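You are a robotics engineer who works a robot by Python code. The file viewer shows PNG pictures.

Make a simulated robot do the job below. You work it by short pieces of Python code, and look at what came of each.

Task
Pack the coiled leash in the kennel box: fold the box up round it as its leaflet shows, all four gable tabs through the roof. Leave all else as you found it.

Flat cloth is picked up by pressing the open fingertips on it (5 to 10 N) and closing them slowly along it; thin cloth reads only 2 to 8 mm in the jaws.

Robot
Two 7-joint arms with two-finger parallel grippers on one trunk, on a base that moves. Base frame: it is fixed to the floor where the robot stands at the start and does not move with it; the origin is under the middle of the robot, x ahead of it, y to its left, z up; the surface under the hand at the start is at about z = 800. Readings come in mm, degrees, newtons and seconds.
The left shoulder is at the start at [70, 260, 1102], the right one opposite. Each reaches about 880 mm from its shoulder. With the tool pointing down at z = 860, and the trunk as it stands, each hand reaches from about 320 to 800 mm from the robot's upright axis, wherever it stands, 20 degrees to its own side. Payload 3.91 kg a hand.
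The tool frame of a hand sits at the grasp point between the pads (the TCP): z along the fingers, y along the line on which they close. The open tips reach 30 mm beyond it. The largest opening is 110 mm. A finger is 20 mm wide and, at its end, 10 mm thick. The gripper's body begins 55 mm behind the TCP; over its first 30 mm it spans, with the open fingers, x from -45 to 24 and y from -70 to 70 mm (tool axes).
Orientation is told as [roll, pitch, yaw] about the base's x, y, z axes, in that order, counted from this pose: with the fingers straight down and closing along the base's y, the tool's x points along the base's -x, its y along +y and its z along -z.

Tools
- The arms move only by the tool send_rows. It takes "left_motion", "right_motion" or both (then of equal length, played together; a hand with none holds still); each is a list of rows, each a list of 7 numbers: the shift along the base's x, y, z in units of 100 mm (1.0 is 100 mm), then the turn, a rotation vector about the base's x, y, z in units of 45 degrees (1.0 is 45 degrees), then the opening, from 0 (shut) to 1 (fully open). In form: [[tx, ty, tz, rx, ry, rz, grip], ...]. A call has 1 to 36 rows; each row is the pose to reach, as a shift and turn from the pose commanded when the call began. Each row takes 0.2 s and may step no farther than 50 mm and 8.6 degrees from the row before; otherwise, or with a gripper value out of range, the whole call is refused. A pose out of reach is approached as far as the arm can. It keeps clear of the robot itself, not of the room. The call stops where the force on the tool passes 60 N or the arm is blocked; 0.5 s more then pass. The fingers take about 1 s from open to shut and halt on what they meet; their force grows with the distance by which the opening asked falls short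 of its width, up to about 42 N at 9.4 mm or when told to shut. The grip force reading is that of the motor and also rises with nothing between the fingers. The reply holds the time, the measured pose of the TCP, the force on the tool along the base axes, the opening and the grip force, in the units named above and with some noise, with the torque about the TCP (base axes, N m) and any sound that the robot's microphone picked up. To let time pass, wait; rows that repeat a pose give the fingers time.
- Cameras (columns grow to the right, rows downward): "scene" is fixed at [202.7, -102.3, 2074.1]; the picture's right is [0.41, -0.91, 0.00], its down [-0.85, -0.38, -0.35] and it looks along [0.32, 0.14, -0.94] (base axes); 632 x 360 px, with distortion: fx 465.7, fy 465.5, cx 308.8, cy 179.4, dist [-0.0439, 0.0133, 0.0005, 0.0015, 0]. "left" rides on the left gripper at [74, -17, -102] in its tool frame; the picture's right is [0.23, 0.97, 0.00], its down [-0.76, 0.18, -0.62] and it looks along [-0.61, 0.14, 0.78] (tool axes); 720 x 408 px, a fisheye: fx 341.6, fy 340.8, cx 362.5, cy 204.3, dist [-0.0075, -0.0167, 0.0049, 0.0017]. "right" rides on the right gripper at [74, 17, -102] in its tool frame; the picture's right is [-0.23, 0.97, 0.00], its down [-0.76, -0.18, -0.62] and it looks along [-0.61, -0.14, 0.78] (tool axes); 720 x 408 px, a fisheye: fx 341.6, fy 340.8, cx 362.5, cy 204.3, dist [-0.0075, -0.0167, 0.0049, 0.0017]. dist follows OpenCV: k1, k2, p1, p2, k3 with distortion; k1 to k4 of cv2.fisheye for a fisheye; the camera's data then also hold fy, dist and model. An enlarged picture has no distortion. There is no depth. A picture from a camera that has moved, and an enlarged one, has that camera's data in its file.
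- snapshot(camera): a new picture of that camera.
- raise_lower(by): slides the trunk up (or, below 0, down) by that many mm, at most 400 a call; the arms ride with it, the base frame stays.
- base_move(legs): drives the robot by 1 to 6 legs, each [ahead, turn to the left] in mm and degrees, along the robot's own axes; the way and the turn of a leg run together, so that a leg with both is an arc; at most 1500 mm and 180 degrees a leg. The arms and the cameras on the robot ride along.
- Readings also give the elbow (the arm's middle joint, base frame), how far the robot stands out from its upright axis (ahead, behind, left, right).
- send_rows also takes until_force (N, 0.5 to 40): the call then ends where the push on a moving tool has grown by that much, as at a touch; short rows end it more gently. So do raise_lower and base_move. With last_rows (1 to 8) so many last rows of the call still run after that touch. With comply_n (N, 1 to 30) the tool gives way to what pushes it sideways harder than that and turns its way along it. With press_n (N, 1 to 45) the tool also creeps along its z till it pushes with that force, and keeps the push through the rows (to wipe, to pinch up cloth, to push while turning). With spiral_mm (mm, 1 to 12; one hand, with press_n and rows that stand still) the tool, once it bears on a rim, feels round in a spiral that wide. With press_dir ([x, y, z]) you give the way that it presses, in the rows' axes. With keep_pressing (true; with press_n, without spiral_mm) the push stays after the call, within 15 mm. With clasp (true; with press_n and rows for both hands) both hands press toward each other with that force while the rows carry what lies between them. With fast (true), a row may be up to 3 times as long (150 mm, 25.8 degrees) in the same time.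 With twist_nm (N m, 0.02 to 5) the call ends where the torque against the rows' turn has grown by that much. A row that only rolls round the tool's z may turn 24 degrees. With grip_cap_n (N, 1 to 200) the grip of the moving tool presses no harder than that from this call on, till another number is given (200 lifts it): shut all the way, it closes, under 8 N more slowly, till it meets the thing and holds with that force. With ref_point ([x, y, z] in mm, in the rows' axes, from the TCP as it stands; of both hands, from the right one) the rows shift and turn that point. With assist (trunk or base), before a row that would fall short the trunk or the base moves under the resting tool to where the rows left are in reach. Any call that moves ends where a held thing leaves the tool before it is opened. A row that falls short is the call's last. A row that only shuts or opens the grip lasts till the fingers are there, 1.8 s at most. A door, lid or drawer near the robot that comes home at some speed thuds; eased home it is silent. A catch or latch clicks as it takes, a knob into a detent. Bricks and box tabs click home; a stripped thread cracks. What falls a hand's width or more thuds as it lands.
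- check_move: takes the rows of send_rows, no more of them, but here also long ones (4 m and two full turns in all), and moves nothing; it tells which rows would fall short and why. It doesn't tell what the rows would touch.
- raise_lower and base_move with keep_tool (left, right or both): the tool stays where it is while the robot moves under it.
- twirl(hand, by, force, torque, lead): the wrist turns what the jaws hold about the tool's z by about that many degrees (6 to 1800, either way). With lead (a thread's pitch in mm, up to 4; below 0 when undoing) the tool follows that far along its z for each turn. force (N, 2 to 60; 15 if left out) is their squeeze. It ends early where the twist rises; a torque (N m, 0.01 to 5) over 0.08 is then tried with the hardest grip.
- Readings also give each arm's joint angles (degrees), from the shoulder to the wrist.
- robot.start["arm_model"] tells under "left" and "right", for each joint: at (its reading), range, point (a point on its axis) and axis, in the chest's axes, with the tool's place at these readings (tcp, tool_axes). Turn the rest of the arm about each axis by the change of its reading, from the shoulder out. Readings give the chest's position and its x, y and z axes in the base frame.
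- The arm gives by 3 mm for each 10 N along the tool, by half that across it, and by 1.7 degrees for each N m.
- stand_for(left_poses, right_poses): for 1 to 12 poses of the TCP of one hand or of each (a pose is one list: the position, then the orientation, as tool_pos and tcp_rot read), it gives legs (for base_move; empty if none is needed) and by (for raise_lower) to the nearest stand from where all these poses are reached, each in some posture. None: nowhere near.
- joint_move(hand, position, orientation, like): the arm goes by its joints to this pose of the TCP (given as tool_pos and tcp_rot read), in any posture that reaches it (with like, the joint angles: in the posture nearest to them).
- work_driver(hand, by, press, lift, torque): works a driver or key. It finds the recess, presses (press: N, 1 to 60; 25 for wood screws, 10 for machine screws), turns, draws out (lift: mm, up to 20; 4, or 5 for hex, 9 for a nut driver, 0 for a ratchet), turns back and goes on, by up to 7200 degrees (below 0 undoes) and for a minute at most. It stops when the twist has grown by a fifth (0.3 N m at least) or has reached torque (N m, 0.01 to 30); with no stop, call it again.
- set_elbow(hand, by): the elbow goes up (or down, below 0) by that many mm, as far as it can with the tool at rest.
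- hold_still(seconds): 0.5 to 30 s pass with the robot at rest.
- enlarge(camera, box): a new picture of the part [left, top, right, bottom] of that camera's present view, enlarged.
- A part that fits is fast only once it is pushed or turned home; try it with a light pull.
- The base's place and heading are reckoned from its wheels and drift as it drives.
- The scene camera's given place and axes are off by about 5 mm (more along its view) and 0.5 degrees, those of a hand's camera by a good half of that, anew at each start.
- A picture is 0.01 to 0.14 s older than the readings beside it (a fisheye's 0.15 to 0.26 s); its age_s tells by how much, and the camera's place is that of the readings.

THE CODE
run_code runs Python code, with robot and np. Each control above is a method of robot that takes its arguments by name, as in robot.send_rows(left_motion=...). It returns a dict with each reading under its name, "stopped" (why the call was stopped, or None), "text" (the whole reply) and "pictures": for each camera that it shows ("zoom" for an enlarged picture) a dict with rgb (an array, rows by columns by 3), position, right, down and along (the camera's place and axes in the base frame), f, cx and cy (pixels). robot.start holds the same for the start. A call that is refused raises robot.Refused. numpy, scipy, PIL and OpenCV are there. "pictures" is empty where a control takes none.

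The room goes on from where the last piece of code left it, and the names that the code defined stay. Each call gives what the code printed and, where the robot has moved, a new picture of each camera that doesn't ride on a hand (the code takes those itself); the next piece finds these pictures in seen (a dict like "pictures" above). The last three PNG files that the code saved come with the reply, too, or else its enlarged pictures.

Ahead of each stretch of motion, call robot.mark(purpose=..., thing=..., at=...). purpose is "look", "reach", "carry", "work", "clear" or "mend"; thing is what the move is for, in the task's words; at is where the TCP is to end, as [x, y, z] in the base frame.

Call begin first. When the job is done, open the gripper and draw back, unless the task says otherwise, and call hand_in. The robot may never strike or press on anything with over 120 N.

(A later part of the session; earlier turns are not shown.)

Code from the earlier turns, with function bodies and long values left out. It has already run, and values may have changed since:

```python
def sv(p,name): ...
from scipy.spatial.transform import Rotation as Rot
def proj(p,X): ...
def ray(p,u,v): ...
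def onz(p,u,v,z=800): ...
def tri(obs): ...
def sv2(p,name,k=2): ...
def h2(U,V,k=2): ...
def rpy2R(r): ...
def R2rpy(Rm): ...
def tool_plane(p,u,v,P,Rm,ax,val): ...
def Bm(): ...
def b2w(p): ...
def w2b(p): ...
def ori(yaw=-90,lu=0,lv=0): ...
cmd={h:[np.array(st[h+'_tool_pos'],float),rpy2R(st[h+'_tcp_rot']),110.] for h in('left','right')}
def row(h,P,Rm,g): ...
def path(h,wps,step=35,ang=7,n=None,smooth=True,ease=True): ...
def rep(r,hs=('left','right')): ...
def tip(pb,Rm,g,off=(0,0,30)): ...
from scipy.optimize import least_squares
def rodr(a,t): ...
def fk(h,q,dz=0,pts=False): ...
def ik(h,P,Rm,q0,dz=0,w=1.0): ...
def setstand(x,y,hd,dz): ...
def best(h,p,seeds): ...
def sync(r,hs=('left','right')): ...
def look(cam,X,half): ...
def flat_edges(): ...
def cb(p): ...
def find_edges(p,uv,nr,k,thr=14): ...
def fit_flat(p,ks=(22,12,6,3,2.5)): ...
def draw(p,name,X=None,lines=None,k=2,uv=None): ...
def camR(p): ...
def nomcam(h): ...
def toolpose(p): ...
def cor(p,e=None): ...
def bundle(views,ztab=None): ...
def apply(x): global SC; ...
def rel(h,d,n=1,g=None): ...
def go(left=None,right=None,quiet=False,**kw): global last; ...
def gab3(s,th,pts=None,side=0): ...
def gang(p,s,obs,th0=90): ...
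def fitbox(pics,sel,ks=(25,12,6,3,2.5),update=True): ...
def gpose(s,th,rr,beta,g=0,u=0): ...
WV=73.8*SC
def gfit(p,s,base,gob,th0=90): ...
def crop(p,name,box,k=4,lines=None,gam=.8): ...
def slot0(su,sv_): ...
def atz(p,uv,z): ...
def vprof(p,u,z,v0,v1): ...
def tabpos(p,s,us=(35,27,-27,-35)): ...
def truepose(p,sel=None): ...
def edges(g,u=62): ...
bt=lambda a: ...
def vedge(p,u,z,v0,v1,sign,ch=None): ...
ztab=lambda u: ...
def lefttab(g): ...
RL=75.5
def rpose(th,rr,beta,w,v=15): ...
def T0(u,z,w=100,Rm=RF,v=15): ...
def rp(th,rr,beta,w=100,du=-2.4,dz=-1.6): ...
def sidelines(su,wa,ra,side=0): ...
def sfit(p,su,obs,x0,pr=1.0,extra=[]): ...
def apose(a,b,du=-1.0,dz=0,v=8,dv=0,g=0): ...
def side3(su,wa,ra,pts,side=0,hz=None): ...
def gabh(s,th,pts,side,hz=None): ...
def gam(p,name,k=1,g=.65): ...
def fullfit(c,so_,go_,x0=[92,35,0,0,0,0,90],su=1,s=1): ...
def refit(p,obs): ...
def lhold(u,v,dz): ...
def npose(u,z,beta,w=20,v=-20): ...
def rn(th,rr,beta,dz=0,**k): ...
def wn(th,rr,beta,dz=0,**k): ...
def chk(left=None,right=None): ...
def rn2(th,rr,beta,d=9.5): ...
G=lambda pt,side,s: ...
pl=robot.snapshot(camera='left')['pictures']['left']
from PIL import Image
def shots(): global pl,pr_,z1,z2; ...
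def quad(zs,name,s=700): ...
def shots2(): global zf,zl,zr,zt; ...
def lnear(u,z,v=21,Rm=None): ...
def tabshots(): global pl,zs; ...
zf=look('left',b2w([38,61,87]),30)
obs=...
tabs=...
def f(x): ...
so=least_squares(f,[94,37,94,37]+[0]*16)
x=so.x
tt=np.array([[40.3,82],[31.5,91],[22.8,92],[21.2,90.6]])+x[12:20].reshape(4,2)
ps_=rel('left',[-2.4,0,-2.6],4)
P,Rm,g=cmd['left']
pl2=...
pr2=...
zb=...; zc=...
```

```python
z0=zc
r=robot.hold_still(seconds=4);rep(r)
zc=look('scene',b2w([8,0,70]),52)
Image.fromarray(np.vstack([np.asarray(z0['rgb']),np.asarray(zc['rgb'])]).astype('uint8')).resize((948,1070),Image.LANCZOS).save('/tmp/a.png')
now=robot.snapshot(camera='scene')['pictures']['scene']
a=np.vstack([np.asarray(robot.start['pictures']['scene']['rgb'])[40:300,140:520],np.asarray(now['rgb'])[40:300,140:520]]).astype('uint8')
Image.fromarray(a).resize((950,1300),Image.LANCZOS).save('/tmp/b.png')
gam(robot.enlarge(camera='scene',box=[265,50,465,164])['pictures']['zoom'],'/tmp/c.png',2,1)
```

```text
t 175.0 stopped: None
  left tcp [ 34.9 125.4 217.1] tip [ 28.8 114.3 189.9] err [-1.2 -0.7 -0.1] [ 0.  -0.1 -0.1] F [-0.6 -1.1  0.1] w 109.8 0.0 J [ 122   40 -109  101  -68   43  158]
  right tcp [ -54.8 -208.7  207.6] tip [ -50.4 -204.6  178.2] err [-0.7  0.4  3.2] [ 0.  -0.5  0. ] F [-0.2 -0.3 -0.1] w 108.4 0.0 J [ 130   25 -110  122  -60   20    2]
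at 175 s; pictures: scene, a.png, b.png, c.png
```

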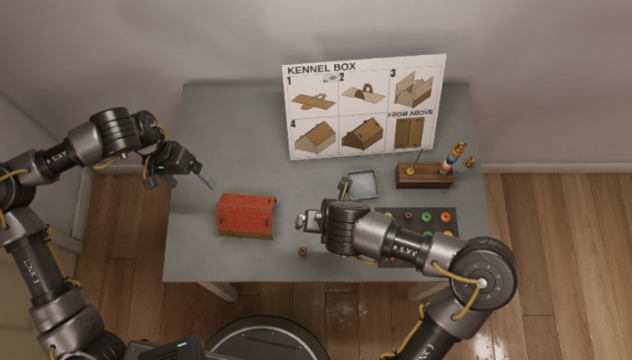

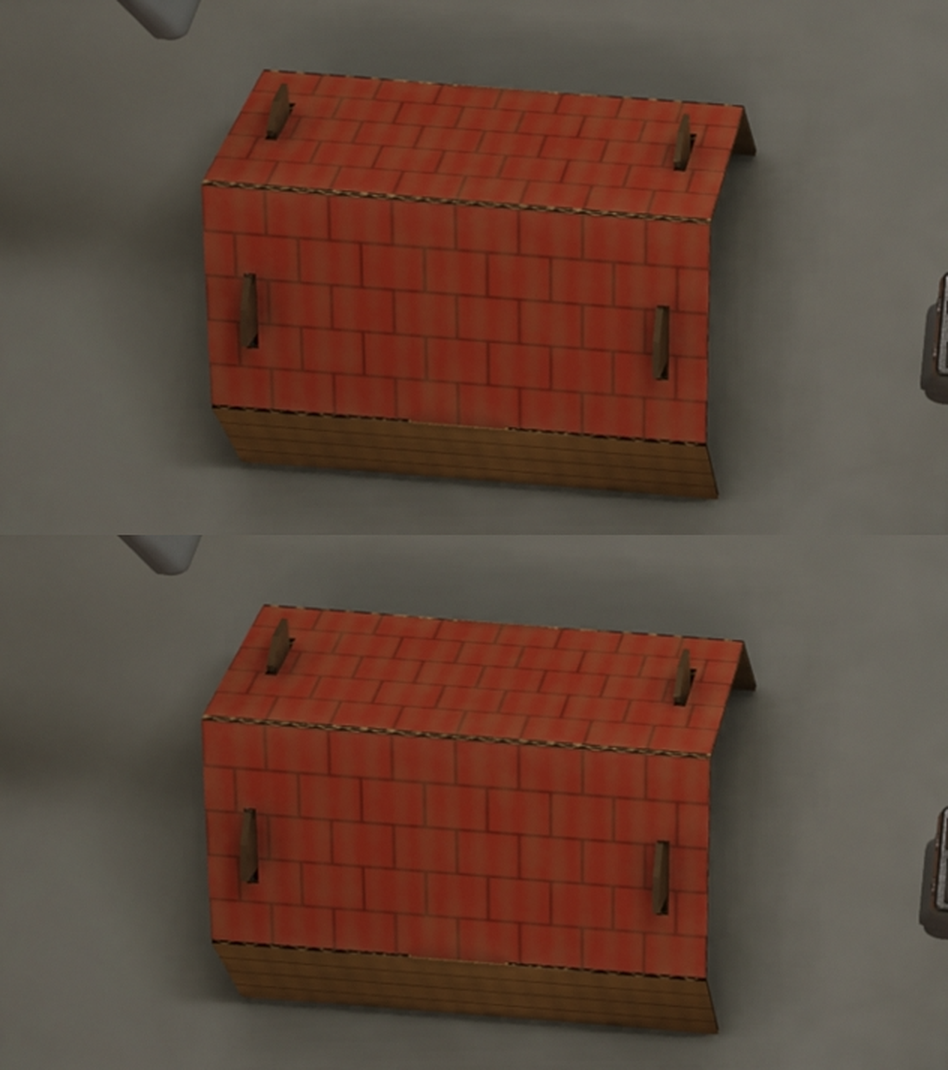

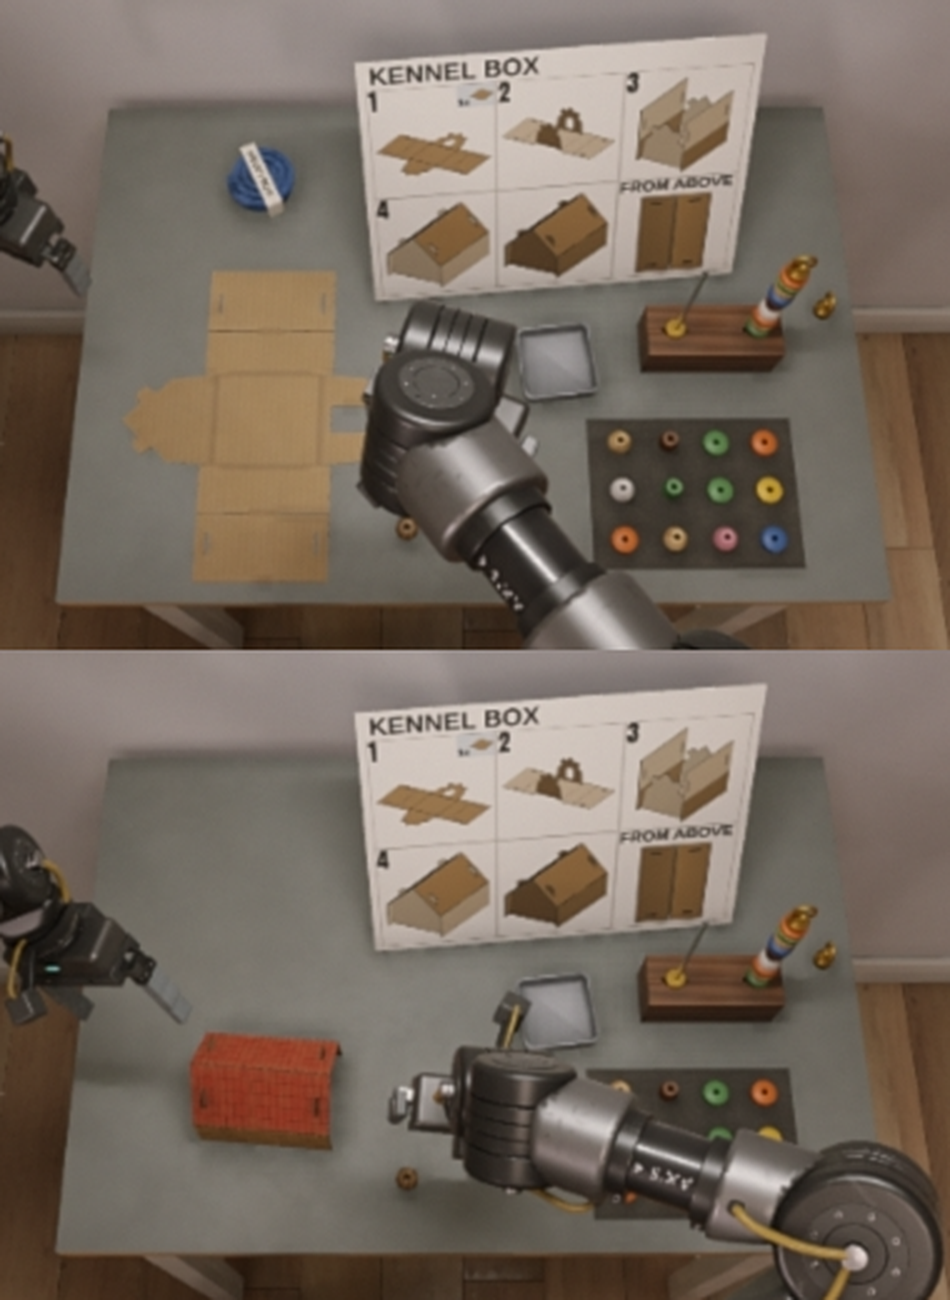

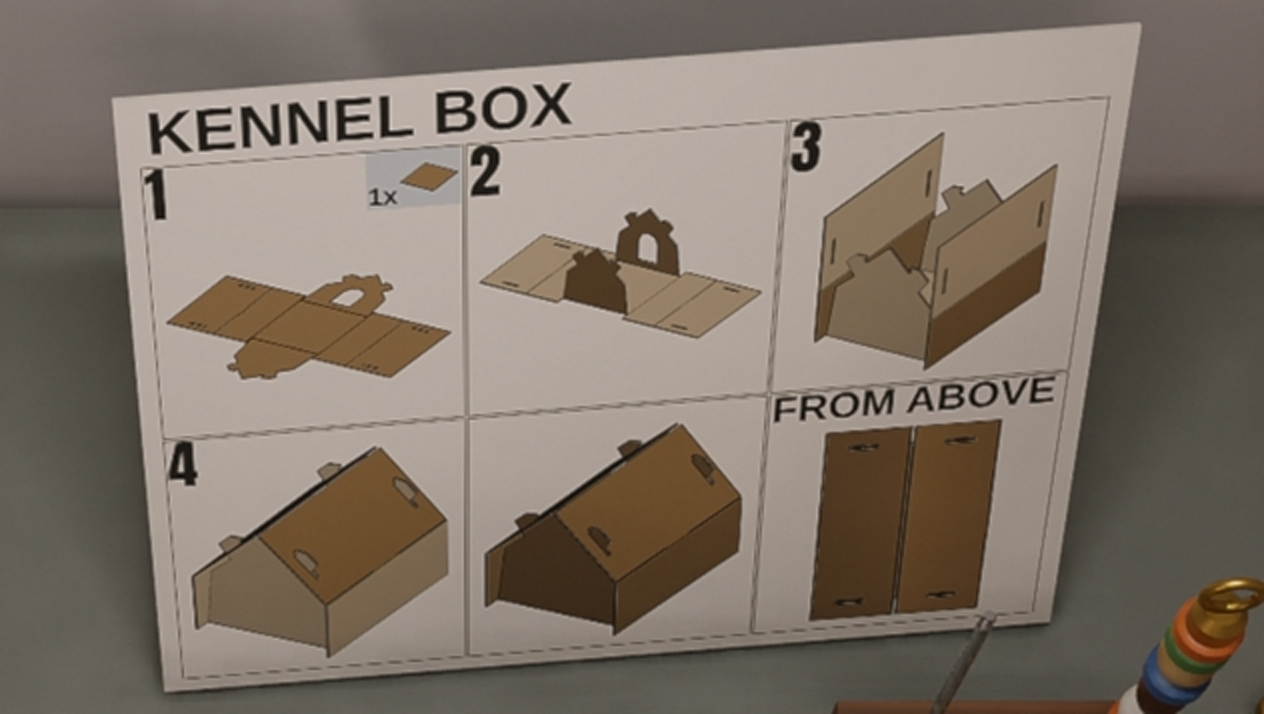

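Request:
hand_in()

```text
Handed in.
```

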